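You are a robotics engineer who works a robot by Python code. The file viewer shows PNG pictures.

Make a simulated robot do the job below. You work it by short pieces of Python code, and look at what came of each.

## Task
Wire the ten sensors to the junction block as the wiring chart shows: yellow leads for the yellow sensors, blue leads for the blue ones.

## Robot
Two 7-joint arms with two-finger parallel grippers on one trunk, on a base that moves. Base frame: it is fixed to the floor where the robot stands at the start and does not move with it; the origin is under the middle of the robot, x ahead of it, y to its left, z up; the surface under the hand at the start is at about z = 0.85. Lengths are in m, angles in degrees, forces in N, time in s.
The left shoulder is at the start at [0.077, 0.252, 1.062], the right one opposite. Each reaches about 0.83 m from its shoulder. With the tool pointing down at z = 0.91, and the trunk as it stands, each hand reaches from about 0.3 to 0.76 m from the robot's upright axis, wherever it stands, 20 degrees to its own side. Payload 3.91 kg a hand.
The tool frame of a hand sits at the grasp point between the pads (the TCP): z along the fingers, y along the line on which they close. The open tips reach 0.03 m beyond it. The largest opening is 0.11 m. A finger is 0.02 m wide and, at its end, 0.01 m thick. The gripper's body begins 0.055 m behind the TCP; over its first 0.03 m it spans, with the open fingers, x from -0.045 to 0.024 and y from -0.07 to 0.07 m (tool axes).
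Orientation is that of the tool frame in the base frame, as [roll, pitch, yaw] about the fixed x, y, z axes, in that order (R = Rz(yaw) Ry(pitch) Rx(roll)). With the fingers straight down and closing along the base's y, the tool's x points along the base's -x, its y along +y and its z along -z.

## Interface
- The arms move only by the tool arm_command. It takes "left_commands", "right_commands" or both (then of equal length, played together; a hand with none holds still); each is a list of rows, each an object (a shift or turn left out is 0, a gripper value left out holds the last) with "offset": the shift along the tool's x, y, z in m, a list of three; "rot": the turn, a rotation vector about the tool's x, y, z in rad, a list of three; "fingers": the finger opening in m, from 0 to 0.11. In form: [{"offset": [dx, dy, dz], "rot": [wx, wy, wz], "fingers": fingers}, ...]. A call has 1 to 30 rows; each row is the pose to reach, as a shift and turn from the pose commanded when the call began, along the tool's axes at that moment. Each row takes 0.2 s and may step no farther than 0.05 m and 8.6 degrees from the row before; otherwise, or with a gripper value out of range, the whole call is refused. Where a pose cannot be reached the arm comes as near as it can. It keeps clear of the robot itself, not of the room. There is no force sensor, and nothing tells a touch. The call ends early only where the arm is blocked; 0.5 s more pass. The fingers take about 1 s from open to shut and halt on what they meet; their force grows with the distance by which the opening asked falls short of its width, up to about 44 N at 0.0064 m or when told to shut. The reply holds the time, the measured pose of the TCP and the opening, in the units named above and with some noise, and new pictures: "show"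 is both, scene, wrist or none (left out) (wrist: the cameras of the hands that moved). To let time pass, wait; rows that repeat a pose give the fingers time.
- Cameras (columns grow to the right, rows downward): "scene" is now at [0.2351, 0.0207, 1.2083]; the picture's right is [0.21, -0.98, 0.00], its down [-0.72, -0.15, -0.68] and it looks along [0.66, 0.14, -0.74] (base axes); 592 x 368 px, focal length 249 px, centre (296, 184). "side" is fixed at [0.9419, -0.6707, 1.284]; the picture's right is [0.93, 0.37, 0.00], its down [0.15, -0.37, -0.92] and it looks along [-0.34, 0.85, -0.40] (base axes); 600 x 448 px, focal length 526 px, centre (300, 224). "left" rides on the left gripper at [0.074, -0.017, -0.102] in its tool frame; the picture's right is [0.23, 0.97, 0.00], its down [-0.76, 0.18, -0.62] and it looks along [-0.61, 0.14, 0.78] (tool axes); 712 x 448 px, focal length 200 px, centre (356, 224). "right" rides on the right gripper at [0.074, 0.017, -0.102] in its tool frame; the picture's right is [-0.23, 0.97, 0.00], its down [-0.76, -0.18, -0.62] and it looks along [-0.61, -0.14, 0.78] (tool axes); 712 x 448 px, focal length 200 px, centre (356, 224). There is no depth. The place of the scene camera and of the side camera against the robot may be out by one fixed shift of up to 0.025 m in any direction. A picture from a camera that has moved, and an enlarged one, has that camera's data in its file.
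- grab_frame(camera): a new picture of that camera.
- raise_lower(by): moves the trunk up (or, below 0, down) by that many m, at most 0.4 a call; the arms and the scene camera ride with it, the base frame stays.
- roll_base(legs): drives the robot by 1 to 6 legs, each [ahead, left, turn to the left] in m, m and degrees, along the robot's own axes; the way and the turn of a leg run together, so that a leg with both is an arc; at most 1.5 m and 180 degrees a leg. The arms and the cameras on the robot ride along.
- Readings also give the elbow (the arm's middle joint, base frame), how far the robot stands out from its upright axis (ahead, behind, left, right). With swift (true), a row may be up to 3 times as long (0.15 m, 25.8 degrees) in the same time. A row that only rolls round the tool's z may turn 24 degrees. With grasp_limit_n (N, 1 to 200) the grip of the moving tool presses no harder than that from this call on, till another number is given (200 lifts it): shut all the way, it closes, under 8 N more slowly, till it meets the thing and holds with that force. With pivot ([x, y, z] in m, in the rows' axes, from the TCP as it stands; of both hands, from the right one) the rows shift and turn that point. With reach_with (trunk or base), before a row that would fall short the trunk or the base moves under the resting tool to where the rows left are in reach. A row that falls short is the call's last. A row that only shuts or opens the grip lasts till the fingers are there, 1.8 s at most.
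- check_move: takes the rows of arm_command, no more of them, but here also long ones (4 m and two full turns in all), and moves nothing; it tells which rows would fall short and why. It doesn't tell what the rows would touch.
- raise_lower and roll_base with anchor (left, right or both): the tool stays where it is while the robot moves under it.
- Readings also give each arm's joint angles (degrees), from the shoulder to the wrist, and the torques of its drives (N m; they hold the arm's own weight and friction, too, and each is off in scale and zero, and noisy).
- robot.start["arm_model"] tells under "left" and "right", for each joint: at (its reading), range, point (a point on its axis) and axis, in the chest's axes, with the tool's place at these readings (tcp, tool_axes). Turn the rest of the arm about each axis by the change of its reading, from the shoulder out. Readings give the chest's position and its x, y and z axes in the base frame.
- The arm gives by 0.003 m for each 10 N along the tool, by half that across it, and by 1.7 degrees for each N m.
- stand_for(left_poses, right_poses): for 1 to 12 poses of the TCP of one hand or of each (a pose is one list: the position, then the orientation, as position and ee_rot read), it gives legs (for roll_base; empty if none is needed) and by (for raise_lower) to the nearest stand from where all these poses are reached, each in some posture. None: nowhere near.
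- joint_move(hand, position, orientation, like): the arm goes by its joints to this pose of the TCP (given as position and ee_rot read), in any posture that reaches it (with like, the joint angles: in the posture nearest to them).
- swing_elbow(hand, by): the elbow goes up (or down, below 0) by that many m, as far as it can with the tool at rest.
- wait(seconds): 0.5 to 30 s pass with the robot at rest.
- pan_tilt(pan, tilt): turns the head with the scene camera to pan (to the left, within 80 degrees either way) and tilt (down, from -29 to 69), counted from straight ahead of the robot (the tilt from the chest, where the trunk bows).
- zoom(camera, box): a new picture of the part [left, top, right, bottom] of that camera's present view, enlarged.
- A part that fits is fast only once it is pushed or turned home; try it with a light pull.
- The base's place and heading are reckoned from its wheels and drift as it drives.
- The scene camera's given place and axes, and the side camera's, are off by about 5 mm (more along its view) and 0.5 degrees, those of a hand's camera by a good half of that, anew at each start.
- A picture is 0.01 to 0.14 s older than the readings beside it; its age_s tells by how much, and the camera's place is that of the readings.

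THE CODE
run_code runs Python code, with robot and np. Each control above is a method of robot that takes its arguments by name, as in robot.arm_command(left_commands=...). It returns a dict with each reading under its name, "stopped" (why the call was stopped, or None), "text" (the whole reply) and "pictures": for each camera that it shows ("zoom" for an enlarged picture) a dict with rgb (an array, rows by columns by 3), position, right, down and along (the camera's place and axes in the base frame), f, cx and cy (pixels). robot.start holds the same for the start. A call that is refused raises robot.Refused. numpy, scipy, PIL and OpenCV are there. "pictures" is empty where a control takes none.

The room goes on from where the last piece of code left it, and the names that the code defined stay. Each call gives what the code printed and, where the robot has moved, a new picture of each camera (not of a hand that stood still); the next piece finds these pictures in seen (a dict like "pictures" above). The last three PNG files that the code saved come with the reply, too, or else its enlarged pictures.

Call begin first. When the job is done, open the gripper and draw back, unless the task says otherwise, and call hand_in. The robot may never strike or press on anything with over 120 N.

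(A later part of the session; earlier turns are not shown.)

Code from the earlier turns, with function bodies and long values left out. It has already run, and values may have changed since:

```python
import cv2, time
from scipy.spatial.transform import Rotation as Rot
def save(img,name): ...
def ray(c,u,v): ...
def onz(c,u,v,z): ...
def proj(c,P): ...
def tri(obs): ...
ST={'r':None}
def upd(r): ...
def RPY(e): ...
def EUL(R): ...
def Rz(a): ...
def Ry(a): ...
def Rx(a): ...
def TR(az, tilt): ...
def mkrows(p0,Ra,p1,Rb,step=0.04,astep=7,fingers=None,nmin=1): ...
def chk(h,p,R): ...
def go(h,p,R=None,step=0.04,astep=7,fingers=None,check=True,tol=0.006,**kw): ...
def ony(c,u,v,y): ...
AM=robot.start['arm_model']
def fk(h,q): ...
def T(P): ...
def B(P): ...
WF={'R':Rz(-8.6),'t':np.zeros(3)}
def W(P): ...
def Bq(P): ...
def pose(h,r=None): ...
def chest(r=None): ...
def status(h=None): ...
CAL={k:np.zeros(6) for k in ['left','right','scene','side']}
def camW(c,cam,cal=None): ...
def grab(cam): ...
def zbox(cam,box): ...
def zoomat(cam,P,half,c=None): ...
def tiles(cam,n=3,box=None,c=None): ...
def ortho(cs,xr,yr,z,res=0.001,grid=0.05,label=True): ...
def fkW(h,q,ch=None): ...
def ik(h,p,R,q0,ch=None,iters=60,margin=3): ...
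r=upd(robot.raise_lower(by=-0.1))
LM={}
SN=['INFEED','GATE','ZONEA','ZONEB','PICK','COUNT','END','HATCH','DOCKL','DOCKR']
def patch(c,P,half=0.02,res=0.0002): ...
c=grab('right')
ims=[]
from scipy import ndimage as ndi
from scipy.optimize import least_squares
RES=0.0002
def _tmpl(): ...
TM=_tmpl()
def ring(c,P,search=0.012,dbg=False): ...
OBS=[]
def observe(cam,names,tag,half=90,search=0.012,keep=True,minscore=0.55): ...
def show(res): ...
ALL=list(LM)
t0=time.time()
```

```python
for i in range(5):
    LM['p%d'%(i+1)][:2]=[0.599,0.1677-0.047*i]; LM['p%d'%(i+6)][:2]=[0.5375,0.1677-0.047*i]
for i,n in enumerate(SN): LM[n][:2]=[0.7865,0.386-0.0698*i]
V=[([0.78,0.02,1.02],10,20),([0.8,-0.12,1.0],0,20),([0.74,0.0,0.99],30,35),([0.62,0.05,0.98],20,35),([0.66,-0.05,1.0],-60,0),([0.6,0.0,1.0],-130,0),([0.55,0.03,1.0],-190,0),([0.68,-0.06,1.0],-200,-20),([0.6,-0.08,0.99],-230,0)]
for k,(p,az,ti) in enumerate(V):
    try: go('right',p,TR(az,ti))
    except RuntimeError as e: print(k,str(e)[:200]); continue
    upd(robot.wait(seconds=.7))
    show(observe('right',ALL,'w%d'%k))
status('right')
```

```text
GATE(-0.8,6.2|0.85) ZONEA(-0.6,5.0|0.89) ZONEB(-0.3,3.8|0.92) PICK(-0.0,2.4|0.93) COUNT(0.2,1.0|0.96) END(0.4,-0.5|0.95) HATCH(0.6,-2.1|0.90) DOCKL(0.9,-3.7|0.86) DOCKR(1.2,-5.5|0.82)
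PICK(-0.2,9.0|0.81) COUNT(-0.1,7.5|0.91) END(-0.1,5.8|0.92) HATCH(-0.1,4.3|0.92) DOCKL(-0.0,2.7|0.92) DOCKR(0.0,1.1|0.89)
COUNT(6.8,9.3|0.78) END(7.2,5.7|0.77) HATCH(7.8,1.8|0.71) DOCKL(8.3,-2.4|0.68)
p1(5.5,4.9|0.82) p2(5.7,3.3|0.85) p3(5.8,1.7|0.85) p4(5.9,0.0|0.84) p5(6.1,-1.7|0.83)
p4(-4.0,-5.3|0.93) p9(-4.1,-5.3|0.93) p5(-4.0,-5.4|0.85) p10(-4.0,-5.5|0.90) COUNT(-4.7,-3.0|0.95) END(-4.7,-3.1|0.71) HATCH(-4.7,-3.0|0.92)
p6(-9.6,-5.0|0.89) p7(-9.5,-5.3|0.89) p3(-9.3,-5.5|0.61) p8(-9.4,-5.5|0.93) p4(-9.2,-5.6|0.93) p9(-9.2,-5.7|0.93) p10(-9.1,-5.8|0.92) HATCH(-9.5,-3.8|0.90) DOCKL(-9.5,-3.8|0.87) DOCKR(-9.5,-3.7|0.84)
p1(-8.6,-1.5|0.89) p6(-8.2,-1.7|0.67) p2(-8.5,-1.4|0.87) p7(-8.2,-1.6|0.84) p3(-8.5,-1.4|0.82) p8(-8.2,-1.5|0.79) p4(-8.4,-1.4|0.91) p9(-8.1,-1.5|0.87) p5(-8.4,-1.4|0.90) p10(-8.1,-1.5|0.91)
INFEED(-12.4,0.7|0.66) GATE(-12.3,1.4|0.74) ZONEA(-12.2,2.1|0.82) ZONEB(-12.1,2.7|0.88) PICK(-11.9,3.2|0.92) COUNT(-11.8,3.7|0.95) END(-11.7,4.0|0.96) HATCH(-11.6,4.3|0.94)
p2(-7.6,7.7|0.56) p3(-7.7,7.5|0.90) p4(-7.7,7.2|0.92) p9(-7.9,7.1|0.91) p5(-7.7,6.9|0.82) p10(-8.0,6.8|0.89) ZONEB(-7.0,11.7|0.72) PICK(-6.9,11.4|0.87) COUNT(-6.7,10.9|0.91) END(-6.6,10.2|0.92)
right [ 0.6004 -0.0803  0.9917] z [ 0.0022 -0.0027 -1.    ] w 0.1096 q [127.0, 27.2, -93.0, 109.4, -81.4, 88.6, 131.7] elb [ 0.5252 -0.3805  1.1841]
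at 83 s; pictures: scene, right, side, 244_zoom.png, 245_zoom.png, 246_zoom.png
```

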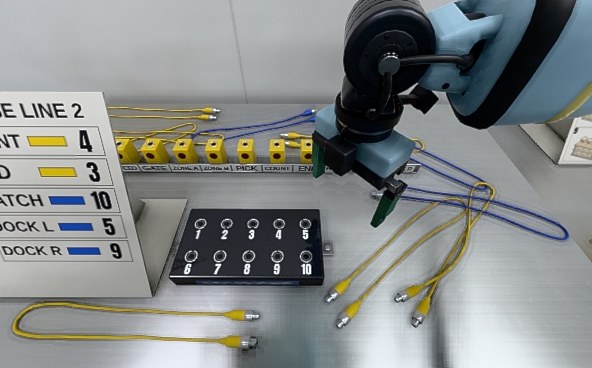

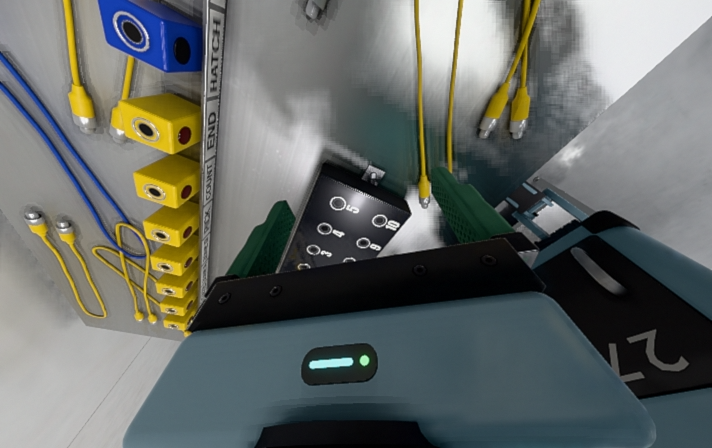

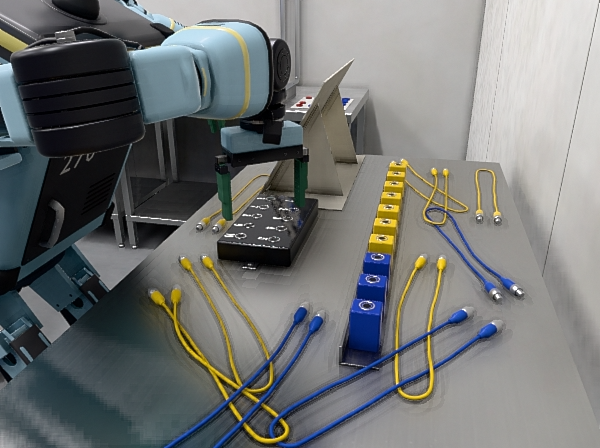

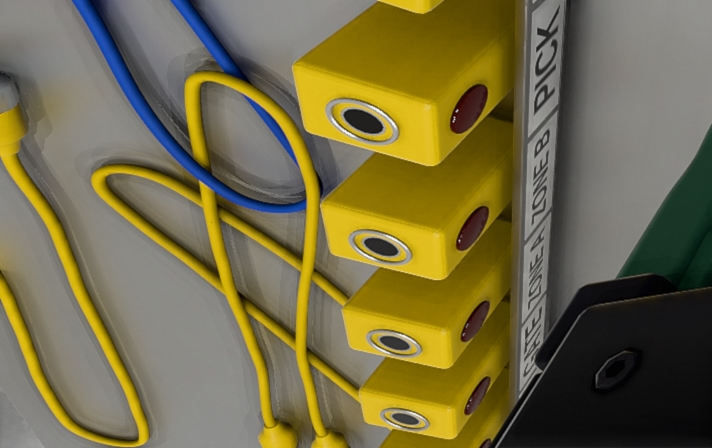

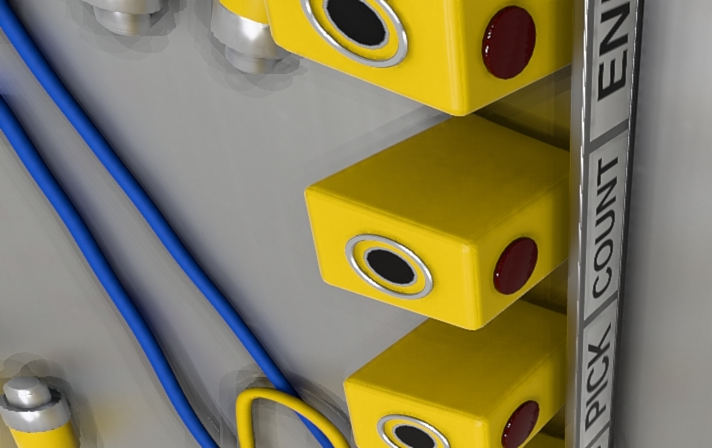

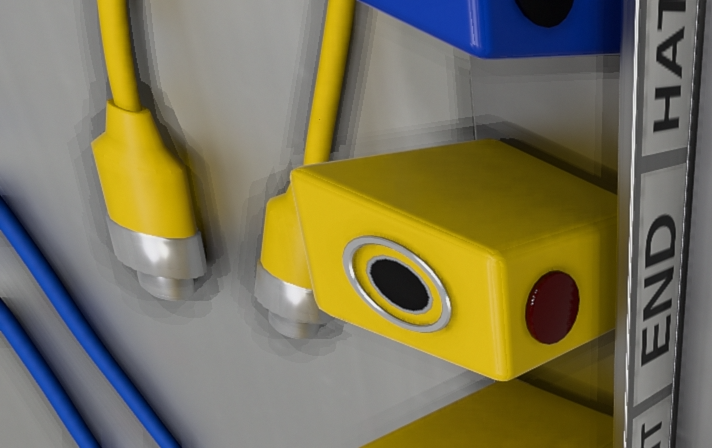

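```python
def BA(obs,pervw=False):
    names=sorted({o['n'] for o in obs}); tags=sorted({o['tag'] for o in obs})
    pre=[(np.array(o['raw']['position']),Rot.from_matrix(np.stack([o['raw'][k] for k in('right','down','along')],1)).as_matrix()) for o in obs]
    P0=np.array([W(p) for p,M in pre]);M0=np.array([WF['R']@M for p,M in pre])
    ni=np.array([names.index(o['n']) for o in obs]);ti=np.array([tags.index(o['tag']) for o in obs])
    xy=np.array([(o['uv']-[o['raw']['cx'],o['raw']['cy']])/o['raw']['f'] for o in obs])
    def f(x):
        cal=x[:6];L=x[6:6+3*len(names)].reshape(-1,3)
        p=P0+M0@cal[:3];M=M0@Rot.from_rotvec(cal[3:]).as_matrix()
        ex=[]
        if pervw:
            d=x[6+3*len(names):].reshape(-1,6); p=p+d[ti,:3]; M=Rot.from_rotvec(d[ti,3:]).as_matrix()@M
            ex=(d/np.array([3e-4]*3+[1e-3]*3)).ravel()*1e-4
        Pc=np.einsum('nij,ni->nj',M,L[ni]-p)
        e=(Pc[:,:2]/Pc[:,2:]-xy)*Pc[:,2:]
        return np.r_[e.ravel(),ex]
    x0=np.r_[np.zeros(6),np.array([LM[n] for n in names]).ravel(),np.zeros(6*len(tags) if pervw else 0)]
    s=least_squares(f,x0,loss='soft_l1',f_scale=3e-4,x_scale=1e-3)
    e=s.fun[:2*len(obs)].reshape(-1,2)
    print('rms mm',1000*np.sqrt((e**2).mean()),'cal',s.x[:3]*1000,np.degrees(s.x[3:6]))
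    for k,t in enumerate(tags):
        print(t,(ti==k).sum(),1000*e[ti==k].mean(0),1000*e[ti==k].std(0),(s.x[6+3*len(names):].reshape(-1,6)[k]*np.array([1000]*3+[57.3]*3)).round(2) if pervw else '')
    return s.x[:6],dict(zip(names,s.x[6:6+3*len(names)].reshape(-1,3)))
cal,L=BA(OBS)
cal,L=BA(OBS,True)
for n in ALL: print(n,L[n])
```

```text
rms mm 0.6867591694914833 cal [-1.3191 -3.1449 -4.6517] [-0.2963  0.0449  0.1056]
v0 12 [ 0.0542 -0.1917] [0.2409 0.2563] 
v1 12 [-0.5694  0.6676] [0.5306 0.5322] 
v2 12 [ 0.0534 -0.1687] [0.519  0.3661] 
w0 9 [ 0.3178 -0.4559] [0.3093 0.4331] 
w1 6 [-0.278  -0.3887] [0.1791 0.2529] 
w2 4 [-0.1133 -0.0194] [0.0949 0.1019] 
w3 5 [0.1929 0.3032] [0.1509 0.2644] 
w4 7 [0.5501 0.8305] [0.4191 0.4499] 
w5 10 [ 0.3153 -0.4306] [0.5426 0.7472] 
w6 10 [-0.6028  1.3554] [0.3635 0.5161] 
w7 8 [-0.6286  0.0251] [0.2783 0.1023] 
w8 10 [ 0.8934 -0.6338] [0.1227 0.6604] 
rms mm 0.02231163459658886 cal [-1.0486 -2.3694 -4.6873] [-0.1812  0.0173  0.0498]
v0 12 [-0.0011 -0.0038] [0.0276 0.0194] [-0.23 -0.06 -0.43  0.03 -0.01  0.02]
v1 12 [-0.002   0.0017] [0.0255 0.0143] [ 0.74 -0.38 -0.61 -0.07 -0.07  0.  ]
v2 12 [ 0.0025 -0.0006] [0.024  0.0146] [-0.57  0.06  0.45 -0.02  0.05 -0.02]
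w0 9 [ 0.0072 -0.0078] [0.0295 0.0095] [-0.06  0.87 -0.92  0.01  0.05 -0.06]
w1 6 [-0.0081 -0.0037] [0.0091 0.0113] [-0.42 -0.39 -0.08 -0.06  0.05  0.03]
w2 4 [-0.0027 -0.0113] [0.021 0.026] [-0.03 -0.06 -0.47  0.04  0.04 -0.02]
w3 5 [-0.0022  0.0148] [0.0261 0.0121] [ 0.21 -0.16  0.86  0.01 -0.06  0.  ]
w4 7 [0.0053 0.0096] [0.0236 0.0275] [ 0.48 -0.23  0.65 -0.03 -0.05 -0.01]
w5 10 [0.0011 0.0003] [0.031  0.0211] [ 0.3   0.06  0.41 -0.02 -0.07 -0.01]
w6 10 [-0.0032  0.0087] [0.0311 0.0156] [-0.39  0.54  0.84  0.09  0.07 -0.  ]
w7 8 [-0.0058 -0.0014] [0.0146 0.0141] [ 0.34  0.31  0.03  0.   -0.05  0.02]
w8 10 [ 0.0041 -0.0049] [0.0196 0.0204] [-0.27 -0.3  -0.67 -0.06  0.01  0.06]
p1 [0.5946 0.163  0.8851]
p6 [0.5344 0.1631 0.8848]
p2 [0.5946 0.117  0.8851]
p7 [0.5346 0.1169 0.885 ]
p3 [0.5947 0.0709 0.8851]
p8 [0.5346 0.0709 0.8851]
p4 [0.5947 0.0249 0.8851]
p9 [0.5347 0.0249 0.8851]
p5 [ 0.5947 -0.0211  0.8852]
p10 [ 0.5347 -0.0212  0.8851]
INFEED [0.8019 0.5556 0.8301]
GATE [0.7764 0.309  0.9112]
ZONEA [0.7765 0.241  0.9113]
ZONEB [0.7766 0.1731 0.9113]
PICK [0.7766 0.105  0.9114]
COUNT [0.7767 0.0371 0.9115]
END [ 0.7767 -0.031   0.9115]
HATCH [ 0.7767 -0.0989  0.9116]
DOCKL [ 0.7768 -0.1669  0.9117]
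DOCKR [ 0.7769 -0.235   0.9116]
at 83 s; pictures: none, as the robot has not moved
```

```python
CAL['right']=cal.copy()
for i in range(5):
    LM['p%d'%(i+1)]=np.array([0.5946+0.00003*i,0.163-0.046*i,0.8851]); LM['p%d'%(i+6)]=np.array([0.5346+0.00003*i,0.163-0.046*i,0.8851])
for i,n in enumerate(SN): LM[n]=np.array([0.7763+0.00006*i,0.377-0.068*i,0.9113+0.00003*i])
go('right',[0.55,-0.2,1.02],TR(-180,0))
go('right',[0.52,-0.25,1.0],TR(-90,0))
go('right',[0.56,-0.2,0.98],TR(0,0)); upd(robot.wait(seconds=.7))
def pnp(c,cam,pts,uvs,cal0):
    def f(x):
        cc=camW(c,cam,x); return np.r_[(proj(cc,np.array(pts))-np.array(uvs)).ravel()]
    s=least_squares(f,cal0,x_scale=1e-3); return s.x,s.fun
cs=robot.start['pictures']['side']
CAL['side'],e=pnp(cs,'side',[LM[n] for n in['p10','p5','p1','p6','DOCKR','HATCH','END','INFEED']],[(180+152*.4,160+190*.4),(180+235*.4,160+197*.4),(180+297*.4,160+102*.4),(180+226*.4,160+96*.4),(180+466*.4,160+362*.4),(180+493*.4,160+241*.4),(180+504*.4,160+194*.4),(180+545*.4,160+11*.4)],np.zeros(6)); print(CAL['side'],e)
c=grab('right')
z=zoomat('right',[0.49,-0.1,0.857],70,c)
save(ortho([z],(0.45,0.54),(-0.16,-0.05),0.8575,0.000125,0.01),'a.png')
print(robot.grab_frame(camera='side')['pictures']['side']['position'],cs['position'])
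```

```text
[-0.0039  0.0135  0.0091 -0.001  -0.0075 -0.0017] [-0.1437 -0.495  -0.0189  0.0745  0.1985  0.2889  0.0606  0.2813  0.0553 -0.0068  0.0511  0.1198 -0.1193  0.0074 -0.0866 -0.2714]
[ 0.9419 -0.6707  1.284 ] [ 0.9419 -0.6707  1.284 ]
at 92 s; pictures: scene, right, side, a.png
```

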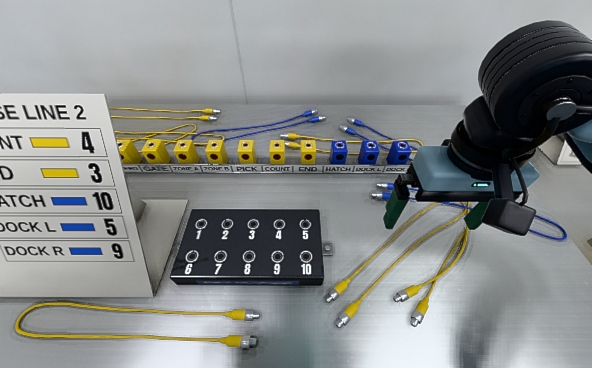

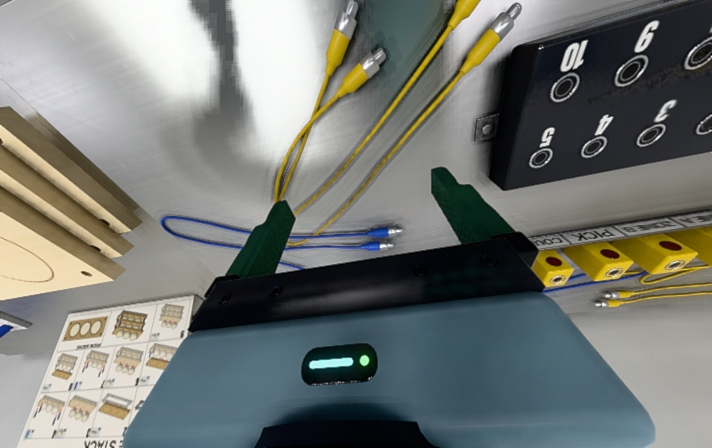

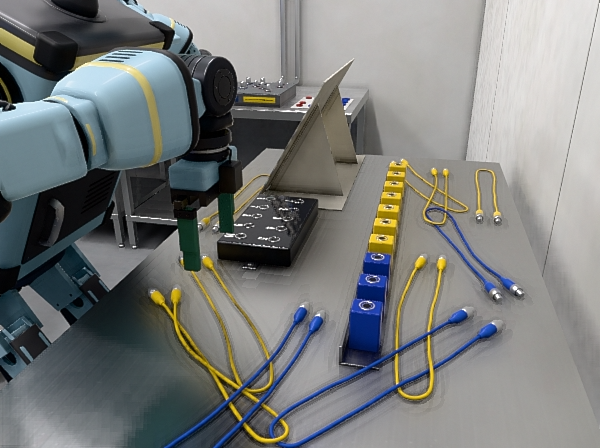

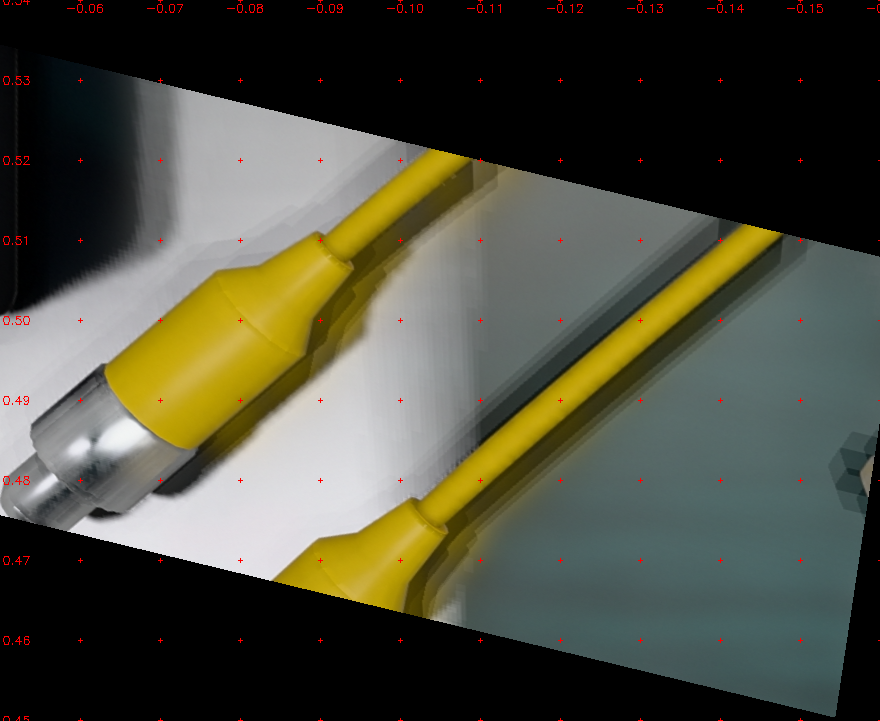

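```python
go('right',[0.53,-0.1,0.95],TR(0,0)); upd(robot.wait(seconds=.7))
c=grab('right')
z=zoomat('right',[0.475,-0.085,0.857],90,c)
save(ortho([z],(0.43,0.53),(-0.13,-0.03),0.8575,0.000125,0.01),'a.png')
go('right',[0.55,-0.35,1.05],TR(0,0)); upd(robot.wait(seconds=.7))
def recal(cam,names,half=60,search=0.008,prior=None):
    n0=len(OBS); res=observe(cam,names,'tmp',half=half,search=search); ob=OBS[n0:]; del OBS[n0:]
    def f(x):
        e=[(proj(camW(o['raw'],cam,x),LM[o['n']])-o['uv']) for o in ob]
        return np.r_[np.ravel(e),(x-CAL[cam])/(prior if prior is not None else 1)*0.1]
    s=least_squares(f,CAL[cam],x_scale=1e-3,loss='soft_l1',f_scale=0.5)
    print(cam,len(ob),'rms px',np.sqrt((s.fun[:-6]**2).mean()),s.x,[ (o['n'],e.round(1).tolist()) for o,e in zip(ob,s.fun[:-6].reshape(-1,2))])
    return s.x
CAL['side']=recal('side',ALL,half=50)
c=grab('scene'); print(proj(c,LM['p1']),proj(c,LM['p10']),proj(c,LM['DOCKR']))
```

```text
side 17 rms px 0.11794872482624451 [-0.0038  0.0125  0.0113 -0.001  -0.0078 -0.001 ] [('p1', [0.1, 0.1]), ('p6', [0.2, -0.4]), ('p2', [0.1, 0.1]), ('p7', [-0.0, -0.1]), ('p3', [-0.0, -0.0]), ('p8', [-0.0, 0.1]), ('p4', [-0.0, 0.1]), ('p9', [-0.0, -0.1]), ('p5', [-0.1, 0.3]), ('p10', [-0.1, -0.1]), ('ZONEB', [-0.1, 0.0]), ('PICK', [-0.1, 0.1]), ('COUNT', [-0.1, 0.1]), ('END', [-0.0, -0.2]), ('HATCH', [0.1, -0.2]), ('DOCKL', [0.0, -0.1]), ('DOCKR', [0.0, 0.1])]
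[205.3966 228.6887] [307.266  260.1223] [400.9085 149.8134]
at 96 s; pictures: scene, right, side, a.png
```

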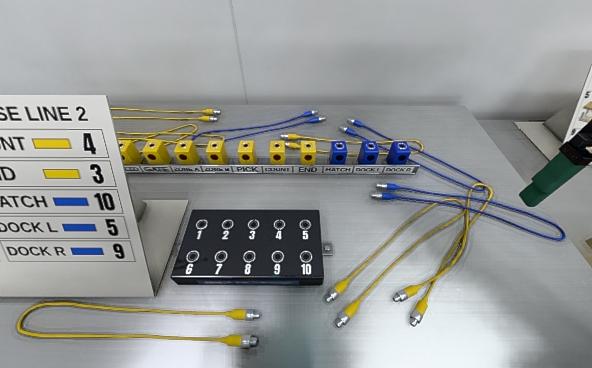

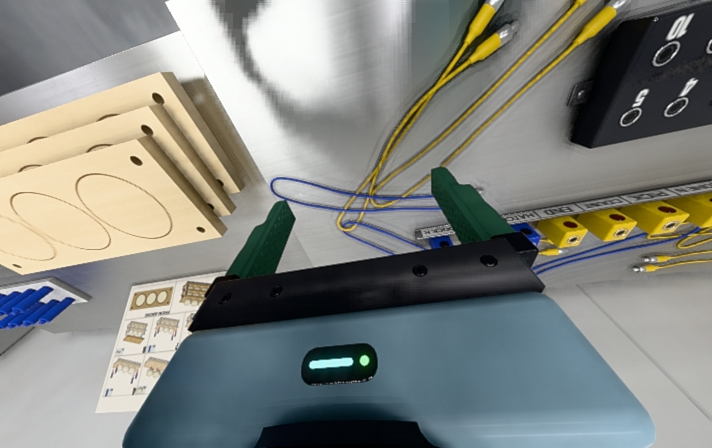

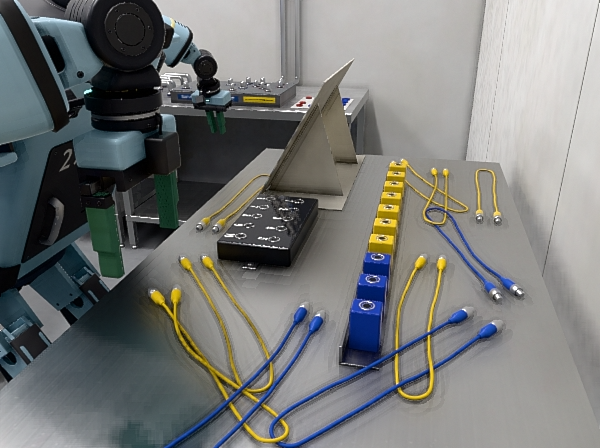

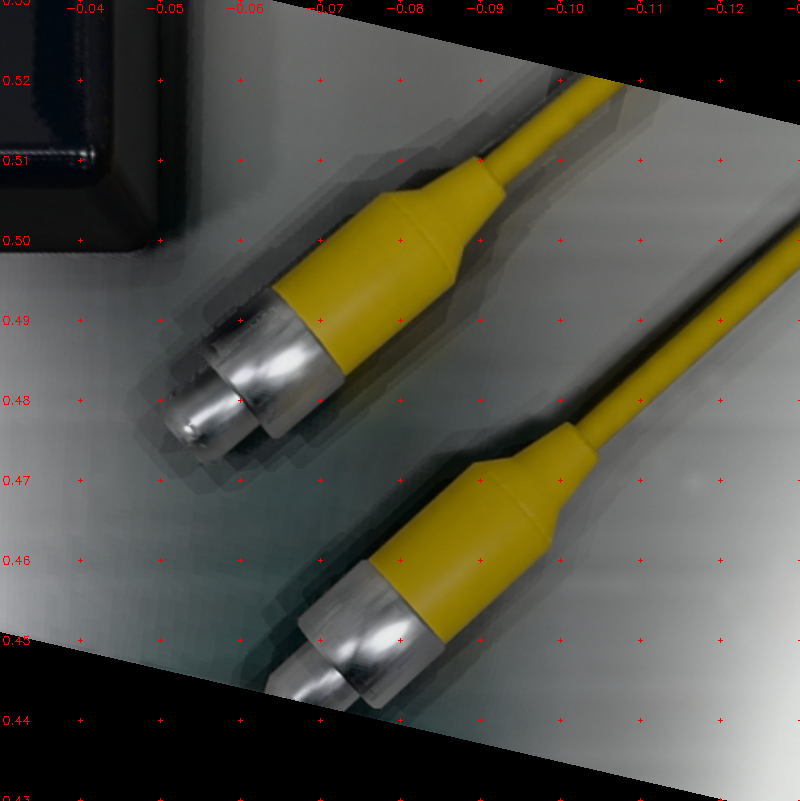

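```python
SIDE=camW(cs,'side'); SIDE={k:SIDE[k] for k in('position','right','down','along')}
_camW=camW
def camW(c,cam,cal=None):
    o=_camW(c,cam,cal)
    if cam=='side' and cal is None: o.update(SIDE)
    return o
CAL['scene']=np.zeros(6)
c=grab('scene'); CAL['scene'],e=pnp(c['raw'],'scene',[LM[n] for n in['p1','p10','p6','p5','DOCKR','HATCH','ZONEB']],[(202,224),(306,257),(192,257),(305,224),(402,144),(340,143),(215,143)],np.zeros(6)); print(CAL['scene'],e)
CAL['scene']=recal('scene',ALL,half=60)
go('right',[0.72,-0.3,1.1],TR(0,20)); upd(robot.wait(seconds=.7))
z=zbox('side',[0,60,400,360]); print(chest()[0]); zz=z
```

```text
[ 0.0016 -0.0006  0.0129 -0.0232  0.0011 -0.0053] [-0.339  -0.0817 -0.142  -0.3189  0.8843 -0.6065  0.0769  0.2189  0.8953 -0.0352 -0.1303  0.7559 -1.4276  0.3373]
scene 19 rms px 0.072604117393073 [ 0.0016  0.0117  0.0101  0.007   0.0007 -0.0053] [('p1', [-0.0, 0.1]), ('p6', [-0.1, -0.0]), ('p2', [0.0, 0.1]), ('p7', [-0.0, 0.0]), ('p3', [0.0, 0.0]), ('p8', [-0.0, 0.0]), ('p4', [0.0, 0.0]), ('p9', [0.0, -0.1]), ('p5', [-0.0, 0.1]), ('p10', [-0.0, -0.1]), ('GATE', [-0.1, -0.0]), ('ZONEA', [0.0, 0.0]), ('ZONEB', [0.1, -0.1]), ('PICK', [0.1, 0.0]), ('COUNT', [0.1, 0.1]), ('END', [0.1, -0.2]), ('HATCH', [0.1, 0.0]), ('DOCKL', [-0.0, -0.0]), ('DOCKR', [-0.2, -0.1])]
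[ 0.2024 -0.0023  1.1433]
at 99 s; pictures: scene, right, side, 287_zoom.png, 288_zoom.png, 292_zoom.png
```

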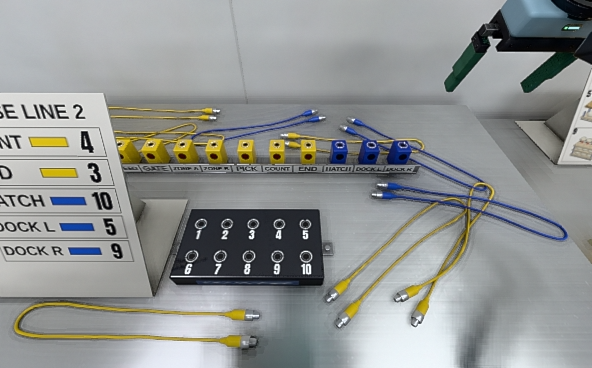

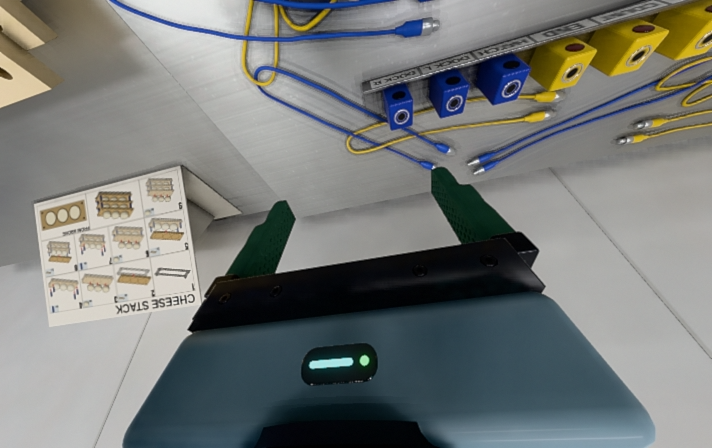

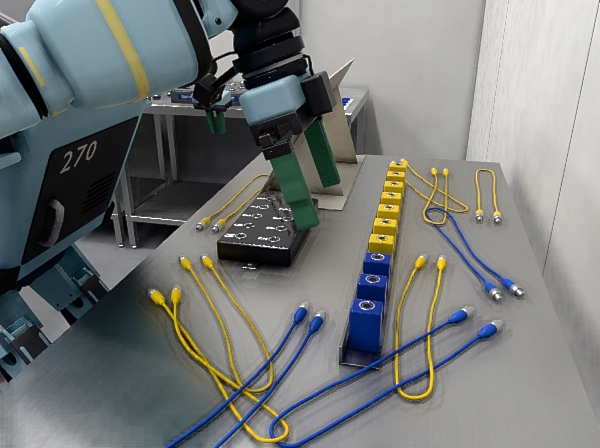

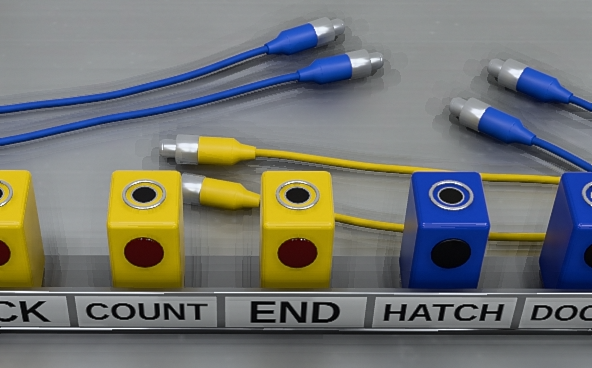

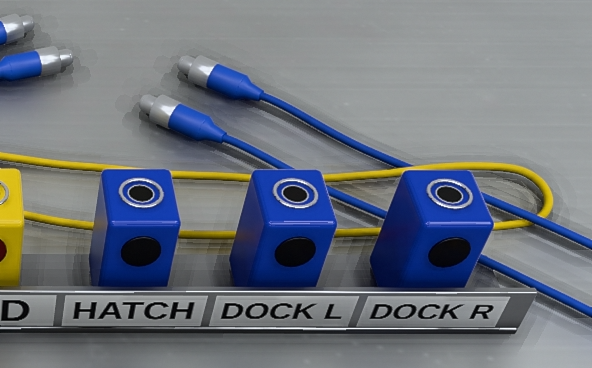

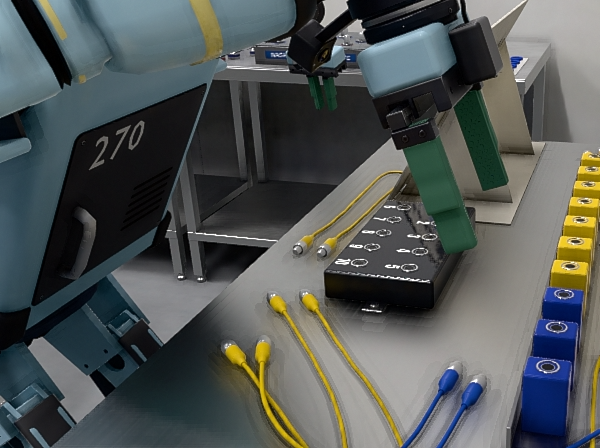

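```python
def sym(c,a,b,y0):
    f=lambda x:np.r_[proj(c,[x[0],y0-x[1],x[2]])-a,proj(c,[x[0],y0+x[1],x[2]])-b]
    s=least_squares(f,[0.3,0.1,1]); return s.x,s.fun
for a,b in [((77,137),(208,83)),((32,307),(152,243))]:
    x,e=sym(zz,np.array(a),np.array(b),-0.002); cp,cR=chest(); print(x,e,'chest axes',cR.T@(np.array([x[0],x[1],x[2]])-cp))
# obstacles as point clouds / planes
def chart_pts():
    P=[]
    for s in np.linspace(0,1,17):
        for y in np.linspace(0.219,0.64,22): P.append([0.488+s*(0.632-0.488),y,0.85+s*0.278])
    for y in (0.30,0.56):
        for s in np.linspace(0,1,9):
            for t in np.linspace(0,1,5):
                z=0.85+s*0.2; x0=0.488+(z-0.85)*0.518; x1=0.67-s*0.08; P.append([x0+t*(x1-x0),y,z])
    return np.array(P)
CH=chart_pts()
def segd(P,a,b):
    d=b-a;t=np.clip((P-a)@d/(d@d),0,1);return np.linalg.norm(P-a-t[:,None]*d,axis=1).min()
GP=np.array([[x,y,z] for x in(-0.045,0.024) for y in(-0.07,-0.035,0,0.035,0.07) for z in(-0.055,-0.085,-0.115)]+[[x,0.017+y,z] for x,z in[(0.062,-0.082),(0.092,-0.105),(0.11,-0.135),(0.08,-0.16)] for y in(-.022,.022)])
def clear(q,ch=None):
    p,R,pt=fkW('right',q,ch)
    sh,el,wr=pt[1],pt[3],pt[5]
    caps=[(sh,el,0.075),(el,el+(wr-el)*0.7,0.07),(el+(wr-el)*0.7,wr,0.055),(wr,p-R[:,2]*0.11,0.05)]
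    dc=min(segd(CH,a,b)-r for a,b,r in caps)
    G=p+GP@R.T
    dc=min(dc,np.linalg.norm(G[:,None]-CH[None],axis=2).min())
    dz=min(min(a[2],b[2])-r for a,b,r in caps[1:3])-0.85
    dw=1.07-max(max(max(a[0],b[0])+r for a,b,r in caps),G[:,0].max())
    return dc,dz,dw
def stand(x,y,hd,level=1):
    dx,z,b={0:(0.0596,1.0727,32.3),1:(0.050,1.14,27.4),2:(0.008,1.24,13.5)}[level]
    return np.array([x,y,0])+Rz(hd)@np.array([dx,0,z]),Rz(hd)@Ry(b)
rng=np.random.default_rng(0)
def best(p,R,ch,n=8):
    out=None
    for k in range(n):
        q0=np.array([125,25,-85,80,-80,80,0.])+rng.normal(size=7)*[25,20,30,15,40,20,60]*(k>0)
        q,e=ik('right',p,R,q0,ch,40,5)
        if e==0 and q[1]>-8:
            c=clear(q,ch); sc=min(c[0],c[1]-0.06,0.08)
            if out is None or sc>out[0]: out=(sc,q,c)
    return out
TILT=35
def inspose(n,az,h=0,tilt=TILT):
    R=TR(az,tilt); tipT=np.array([0.0115,0,0.05])
    return LM[n]+[0,0,h]-R@tipT,R
for st in [(0.153,0,0,1),(0.16,0.12,20,1),(0.15,0.15,35,1),(0.17,0.2,30,2),(0.15,0.22,40,1)]:
    ch=stand(*st); print(st,'shoulder',ch[0]+ch[1]@[0.02,-0.252,0])
    for n,az in [('INFEED',90),('GATE',80),('ZONEA',60),('p1',60),('p6',45),('p10',45),('DOCKR',0)]:
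        o=best(*inspose(n,az),ch,6); print('  ',n,az,None if o is None else (o[1].round(),np.round(o[2],3)))
```

```text
[0.2807 0.132  1.0505] [-0.0501 -0.1222  0.0649  0.1583] chest axes [ 0.1115  0.1345 -0.0474]
[0.1634 0.116  0.8264] [ 3.3036  4.9602 -4.0422 -6.0692] chest axes [ 0.1086  0.1182 -0.3003]
(0.153, 0, 0, 1) shoulder [ 0.2208 -0.252   1.1308]
   INFEED 90 None
   GATE 80 None
   ZONEA 60 None
   p1 60 (array([ 133.,    1., -112.,  105., -112.,   42., -121.]), array([0.049, 0.183, 0.422]))
   p6 45 (array([ 111.,   -1.,  -93.,  115., -130.,   79., -106.]), array([0.073, 0.17 , 0.444]))
   p10 45 None
   DOCKR 0 (array([ 125.,   48., -103.,  107., -120.,   66., -112.]), array([0.391, 0.208, 0.307]))
(0.16, 0.12, 20, 1) shoulder [ 0.3099 -0.0936  1.1308]
   INFEED 90 (array([113.,  13., -84.,  62., -82.,  60., 155.]), array([0.046, 0.187, 0.224]))
   GATE 80 (array([ 133.,   23., -119.,   82.,  -63.,   37.,  167.]), array([0.072, 0.21 , 0.227]))
   ZONEA 60 (array([ 150.,   23., -141.,   99.,  101.,  -21.,   28.]), array([0.066, 0.21 , 0.24 ]))
   p1 60 None
   p6 45 None
   p10 45 None
   DOCKR 0 (array([ 124.,  100.,  -99.,  121., -117.,   63., -132.]), array([0.35 , 0.197, 0.307]))
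(0.15, 0.15, 35, 1) shoulder [ 0.35   -0.0176  1.1308]
   INFEED 90 (array([120.,  45., -97.,  88., -79.,  51., 164.]), array([0.06 , 0.202, 0.224]))
   GATE 80 (array([ 130.,   55., -110.,  102.,   96.,  -44.,   -1.]), array([0.073, 0.21 , 0.227]))
   ZONEA 60 (array([ 133.,   66., -112.,  116., -105.,   49., -149.]), array([0.066, 0.209, 0.24 ]))
   p1 60 None
   p6 45 None
   p10 45 None
   DOCKR 0 (array([ 127.,  128.,  -97.,  121., -112.,   63., -149.]), array([0.271, 0.177, 0.307]))
(0.17, 0.2, 30, 2) shoulder [ 0.3198 -0.0045  1.2353]
   INFEED 90 (array([ 109.,   34., -121.,   78.,  -57.,   32.,  145.]), array([0.05 , 0.21 , 0.224]))
   GATE 80 (array([  71.,   47.,  -63.,   92., -104.,   58.,  167.]), array([0.071, 0.195, 0.227]))
   ZONEA 60 (array([ 125.,   50., -142.,  106., -113.,   22., -139.]), array([0.066, 0.21 , 0.24 ]))
   p1 60 None
   p6 45 None
   p10 45 None
   DOCKR 0 (array([ 106.,  115., -113.,  109., -120.,   41., -141.]), array([0.321, 0.21 , 0.307]))
(0.15, 0.22, 40, 1) shoulder [0.3639 0.0705 1.1308]
   INFEED 90 (array([118.,  65., -93., 102., -81.,  53., 164.]), array([0.059, 0.199, 0.224]))
   GATE 80 (array([  54.,   47.,   -3.,  112., -112.,   94.,  167.]), array([0.071, 0.018, 0.227]))
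   ZONEA 60 (array([ 164.,   88., -141.,  124., -102.,   52., -160.]), array([0.066, 0.201, 0.24 ]))
   p1 60 None
   p6 45 None
   p10 45 None
   DOCKR 0 (array([ 121.,  139.,  -93.,  110., -100.,   56., -167.]), array([0.207, 0.195, 0.307]))
at 99 s; pictures: none, as the robot has not moved
```

```python
m=AM['right']; AX=np.array(m['axis']);AX/=np.linalg.norm(AX,axis=1)[:,None];PT=np.array(m['point']);AT=np.array(m['at']);RT0=Rot.from_matrix(np.array(m['tool_axes']).T).as_matrix()
LO,HI=np.array(m['range']).T
SH=PT[1];WR=PT[5];EL=PT[3]
def orth(a,b,c):
    a=a-b*(a@b);c=c-b*(c@b);return np.array([a/np.linalg.norm(a),b,c/np.linalg.norm(c)])
AXS=orth(*AX[:3]);AXW=orth(*AX[4:])
_q4=np.linspace(0,146,600);_w=np.array([EL+Rot.from_rotvec(AX[3]*np.radians(q-AT[3])).apply(WR-EL) for q in _q4]);_d=np.linalg.norm(_w-SH,axis=1);_i0=np.argmax(_d)
print('reach',_d.max(),_q4[_i0],_d[-1])
def dav(Ms,A):
    # all solutions M=R(A0,a)R(A1,b)R(A2,c)
    a1,a2,a3=A; u=np.cross(a2,a3); ph=np.arctan2(a1@u,a1@a3); cs=np.clip(np.einsum('i,nij,j->n',a1,Ms,a3),-1,1); out=[]
    def ang(ax,p,q):
        p=p-np.outer(p@ax,ax);q=q-np.outer(q@ax,ax);return np.arctan2(np.cross(p,q)@ax,(p*q).sum(1))
    for sg in(1,-1):
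        b=ph+sg*np.arccos(cs); Rb=Rot.from_rotvec(np.outer(b,a2))
        a=ang(a1,Rb.apply(a3),Ms@a3); c=-ang(a3,Rb.inv().apply(a1),np.einsum('nji,j->ni',Ms,a1))
        out.append(np.degrees(np.c_[a,b,c]))
    return out
def wrapq(q,i):
    mid=(LO[i]+HI[i])/2; return (q-mid+180)%360-180+mid
def aik(p,R,ch,n=48):
    cp,cR=ch;pc=cR.T@(np.array(p)-cp);Rc=cR.T@R@RT0.T
    w=pc+Rc@(WR-np.array(m['tcp'])); d=np.linalg.norm(w-SH)
    if d>_d.max() or d<_d[-1]: return np.zeros((0,7)),np.zeros((0,3)),None
    q4=np.interp(-d,-_d[_i0:],_q4[_i0:]); R4=Rot.from_rotvec(AX[3]*np.radians(q4-AT[3])); w0=EL+R4.apply(WR-EL)-SH
    u=(w-SH)/d; w0/=np.linalg.norm(w0); k=np.cross(w0,u); Ra=Rot.from_rotvec(k/np.linalg.norm(k)*np.arctan2(np.linalg.norm(k),w0@u))
    Rs=Rot.from_rotvec(np.outer(np.linspace(0,2*np.pi,n,endpoint=False),u))*Ra
    Mw=((Rs*R4).inv()).as_matrix()@Rc; el=cp+(SH+Rs.apply(EL-SH))@cR.T
    Q=[];E=[]
    for s in dav(Rs.as_matrix(),AXS):
        for t in dav(Mw,AXW):
            q=np.c_[s+AT[:3],np.full(n,q4),t+AT[4:]]
            for i in(0,1,2,4,5,6): q[:,i]=wrapq(q[:,i],i)
            ok=((q>=LO)&(q<=HI)).all(1); Q.append(q[ok]);E.append(el[ok])
    return np.vstack(Q),np.vstack(E),cp+cR@w
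def boxd(P,ch):
    Pc=(P-ch[0])@ch[1]
    d1=np.linalg.norm(np.maximum(np.abs(Pc-[0,0,-0.1])-[0.112,0.14,0.21],0),axis=-1)
    d2=np.linalg.norm(Pc-[0.04,0,0.21],axis=-1)-0.1
    return np.minimum(d1,d2)
def score(p,R,ch,elmin=1.0,branch=True):
    Q,E,w=aik(p,R,ch)
    if len(Q)==0: return None
    if branch:
        k=(Q[:,5]>0)&(Q[:,0]>30); Q=Q[k];E=E[k]
        if len(Q)==0: return None
    sh=ch[0]+ch[1]@SH; ts=np.linspace(0,1,7)[None,:,None]
    F=E[:,None]*(1-ts)+w*ts; U=sh*(1-ts[:,4:])+E[:,None]*ts[:,4:]
    rad=np.array([.08,.07,.07,.07,.065,.055,.055])
    dc=(np.sqrt(((F[:,:,None]-CH[::2])**2).sum(-1)).min(2)-rad).min(1)
    G=np.vstack([p+GP@R.T,p])
    db=np.minimum((boxd(F,ch)-rad).min(1),(boxd(U,ch)-0.06).min(1)); db=np.minimum(db,boxd(G,ch).min())
    jm=np.minimum(Q-LO,HI-Q).min(1)
    sc=np.minimum.reduce([dc/0.05,db/0.05,jm/20,(E[:,2]-elmin)/0.06,np.full(len(Q),(_d.max()-np.linalg.norm(w-sh))/0.03)])
    i=np.argmax(sc); return sc[i],Q[i],E[i],dc[i],db[i]
p,R=pose('right');Q,E,w=aik(p,R,chest(),360);q=np.array(ST['r']['right_joint angles']);print(q,Q[np.argmin(np.abs(Q-q).sum(1))])
PTILT=55
def pickR(az,tilt=PTILT): return TR(az,tilt)@Rz(180)
def fs(o): return ' -- ' if o is None else '%4.1f'%min(o[0],2)
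AZ=[0,30,60,90]
for st in [(0.05,0,0,1),(0.153,0,0,1),(0.05,0.12,0,1),(0.153,0.15,0,1),(0.153,0.3,0,1),(0.05,0.05,20,1),(0.16,0.12,20,1),(0.2,0.25,10,1),(0.16,0.12,10,2)]:
    ch=stand(*st); print(st,'shoulder',ch[0]+ch[1]@SH)
    s=''
    for n in ['INFEED','ZONEA','PICK','END','DOCKR','p1','p6','p5','p10']:
        s+=n+'['+' '.join(fs(score(*inspose(n,az),ch)) for az in AZ)+'] '
    for P in [(0.53,-0.15),(0.62,-0.25)]:
        s+='pick'+'['+' '.join(fs(score(np.array([*P,0.875]),pickR(az),ch)) for az in [0,30,60,90,120,150])+'] '
    print('   ',s)
```

```text
reach 0.6428448833700772 10.724540901502504 0.2456650906115708
[ 126.1   52.3  -78.    99.   -95.7   94.2 -134.4] [ 126.5459   52.2049  -78.3497   98.9619  -95.4519   94.1193 -134.2626]
(0.05, 0, 0, 1) shoulder [ 0.1178 -0.252   1.1308]
    INFEED[ --   --   --   -- ] ZONEA[ --   --   --   -- ] PICK[ --   0.7  --   -- ] END[ 1.5  0.9  1.3  -- ] DOCKR[ 2.0  0.2  1.3  -- ] p1[ 0.5  1.0  1.1  1.2] p6[ 0.5  1.0  1.4  1.0] p5[ 1.7  1.6  0.6  1.7] p10[ 1.2  1.0  1.2  1.3] pick[ 0.1 -0.4  1.1  1.7  1.7  1.2] pick[ --   0.9  1.8  1.7  1.0  -- ] 
(0.153, 0, 0, 1) shoulder [ 0.2208 -0.252   1.1308]
    INFEED[ --   --   --   -- ] ZONEA[ --   --   --   -- ] PICK[ 0.8  1.4  0.4  1.3] END[ 2.0  2.0  0.6  2.0] DOCKR[ 1.8  0.9  1.4  2.0] p1[ 0.4  1.0  1.4  0.9] p6[ 0.3  0.8  1.4  0.7] p5[ 0.8  0.6  0.8  0.9] p10[ 0.4  0.1  0.2  0.3] pick[ --   --   0.2  0.9  1.5  1.7] pick[ --   0.5  1.3  1.7  1.6  0.9] 
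(0.05, 0.12, 0, 1) shoulder [ 0.1178 -0.132   1.1308]
    INFEED[ --   --   --   -- ] ZONEA[ --   0.0  --   -- ] PICK[ 1.2  1.0  1.2  -- ] END[ 2.0  0.4  1.6  -- ] DOCKR[ 1.5  0.8  0.3  -- ] p1[ 1.5  1.9  1.0  1.6] p6[ 1.4  1.3  1.5  1.1] p5[ 1.2  1.2  0.1  2.0] p10[ 0.6  0.6  0.2  1.7] pick[ --   0.7  1.5  1.7  1.7  0.8] pick[ 0.3  1.8  1.7  1.6  --   -- ] 
(0.153, 0.15, 0, 1) shoulder [ 0.2208 -0.102   1.1308]
    INFEED[ --  -0.9 -0.5  -- ] ZONEA[-0.5  0.0  0.4  1.4] PICK[ 1.2  2.0  0.6  2.0] END[ 1.9  1.3  1.0  2.0] DOCKR[ 1.8  0.7  2.0  0.9] p1[ 1.1  0.8  0.9  0.9] p6[ 0.7  0.3  0.4  0.3] p5[ 0.1  0.1  0.2  1.3] p10[ --   --   --   0.6] pick[ --   0.0  0.7  1.5  1.8  1.2] pick[ 0.4  1.3  1.9  1.7  1.0  0.4] 
(0.153, 0.3, 0, 1) shoulder [0.2208 0.048  1.1308]
    INFEED[-0.7 -0.6 -0.4  0.3] ZONEA[-0.5  0.0  0.6  2.0] PICK[ 1.2  1.2  1.1  2.0] END[ 1.9  0.4  1.9  1.6] DOCKR[ 1.1  1.7  0.4  -- ] p1[ 0.2  0.1  0.6  1.2] p6[ --   --   --   0.6] p5[ 0.0  0.4  1.1  1.8] p10[ --   --   0.5  1.2] pick[ 0.3  1.0  1.9  1.9  1.0  0.8] pick[ 1.1  2.0  1.7  0.7  --   -- ] 
(0.05, 0.05, 20, 1) shoulder [ 0.1999 -0.1636  1.1308]
    INFEED[ --   --   --   -- ] ZONEA[-0.6  0.0  0.3  0.1] PICK[ 1.2  2.0  0.4  1.6] END[ 2.0  1.5  0.7  2.0] DOCKR[ 2.0  1.1  2.0  1.1] p1[ 1.6  1.4  1.5  0.6] p6[ 1.4  0.9  0.9  0.1] p5[ 0.5  0.4  0.6  1.4] p10[ --   --   0.2  0.8] pick[ --   --   0.6  1.4  1.6  1.3] pick[ 0.1  1.1  1.9  1.8  1.3  0.5] 
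(0.16, 0.12, 20, 1) shoulder [ 0.3099 -0.0936  1.1308]
    INFEED[-0.9 -0.6  0.3  1.0] ZONEA[-0.5  0.0  1.1  1.4] PICK[ 1.2  1.3  0.4  1.7] END[ 0.9  1.0  0.5  2.0] DOCKR[ 1.1  1.3  2.0  1.5] p1[ 0.5  0.1  0.1  0.2] p6[ 0.2  --   --   0.1] p5[ --   --   --   0.4] p10[ --   --   --   -- ] pick[ --   --   0.2  0.8  1.3  1.0] pick[ 0.1  0.7  1.5  2.0  1.4  0.8] 
(0.2, 0.25, 10, 1) shoulder [0.3105 0.0136 1.1308]
    INFEED[-0.7 -0.4  0.3  1.0] ZONEA[-0.5  0.0  0.6  1.6] PICK[ 1.0  1.0  0.1  2.0] END[ 0.9  0.6  1.2  2.0] DOCKR[ 1.2  1.6  1.9  1.2] p1[ --   --   --   0.3] p6[ --   --   --   -- ] p5[ --   --   0.1  0.7] p10[ --   --   --   0.2] pick[ --   0.4  1.1  1.7  1.8  1.2] pick[ 0.8  1.5  2.0  1.7  0.5  0.6] 
(0.16, 0.12, 10, 2) shoulder [ 0.2308 -0.1234  1.2353]
    INFEED[ --  -0.8 -0.6  -- ] ZONEA[-0.5  0.0  0.4  1.2] PICK[ 1.2  1.9  0.3  2.0] END[ 1.5  1.7  0.9  2.0] DOCKR[ 1.9  0.9  2.0  1.1] p1[ 1.5  1.0  1.2  0.6] p6[ 1.1  0.7  0.8  0.7] p5[ 0.4  0.4  0.8  1.4] p10[ --   --   0.3  0.8] pick[ 0.3  0.6  0.0  1.9  2.0  1.5] pick[ 0.3  0.6  2.0  2.0  1.4  0.7]
at 99 s; pictures: none, as the robot has not moved
```

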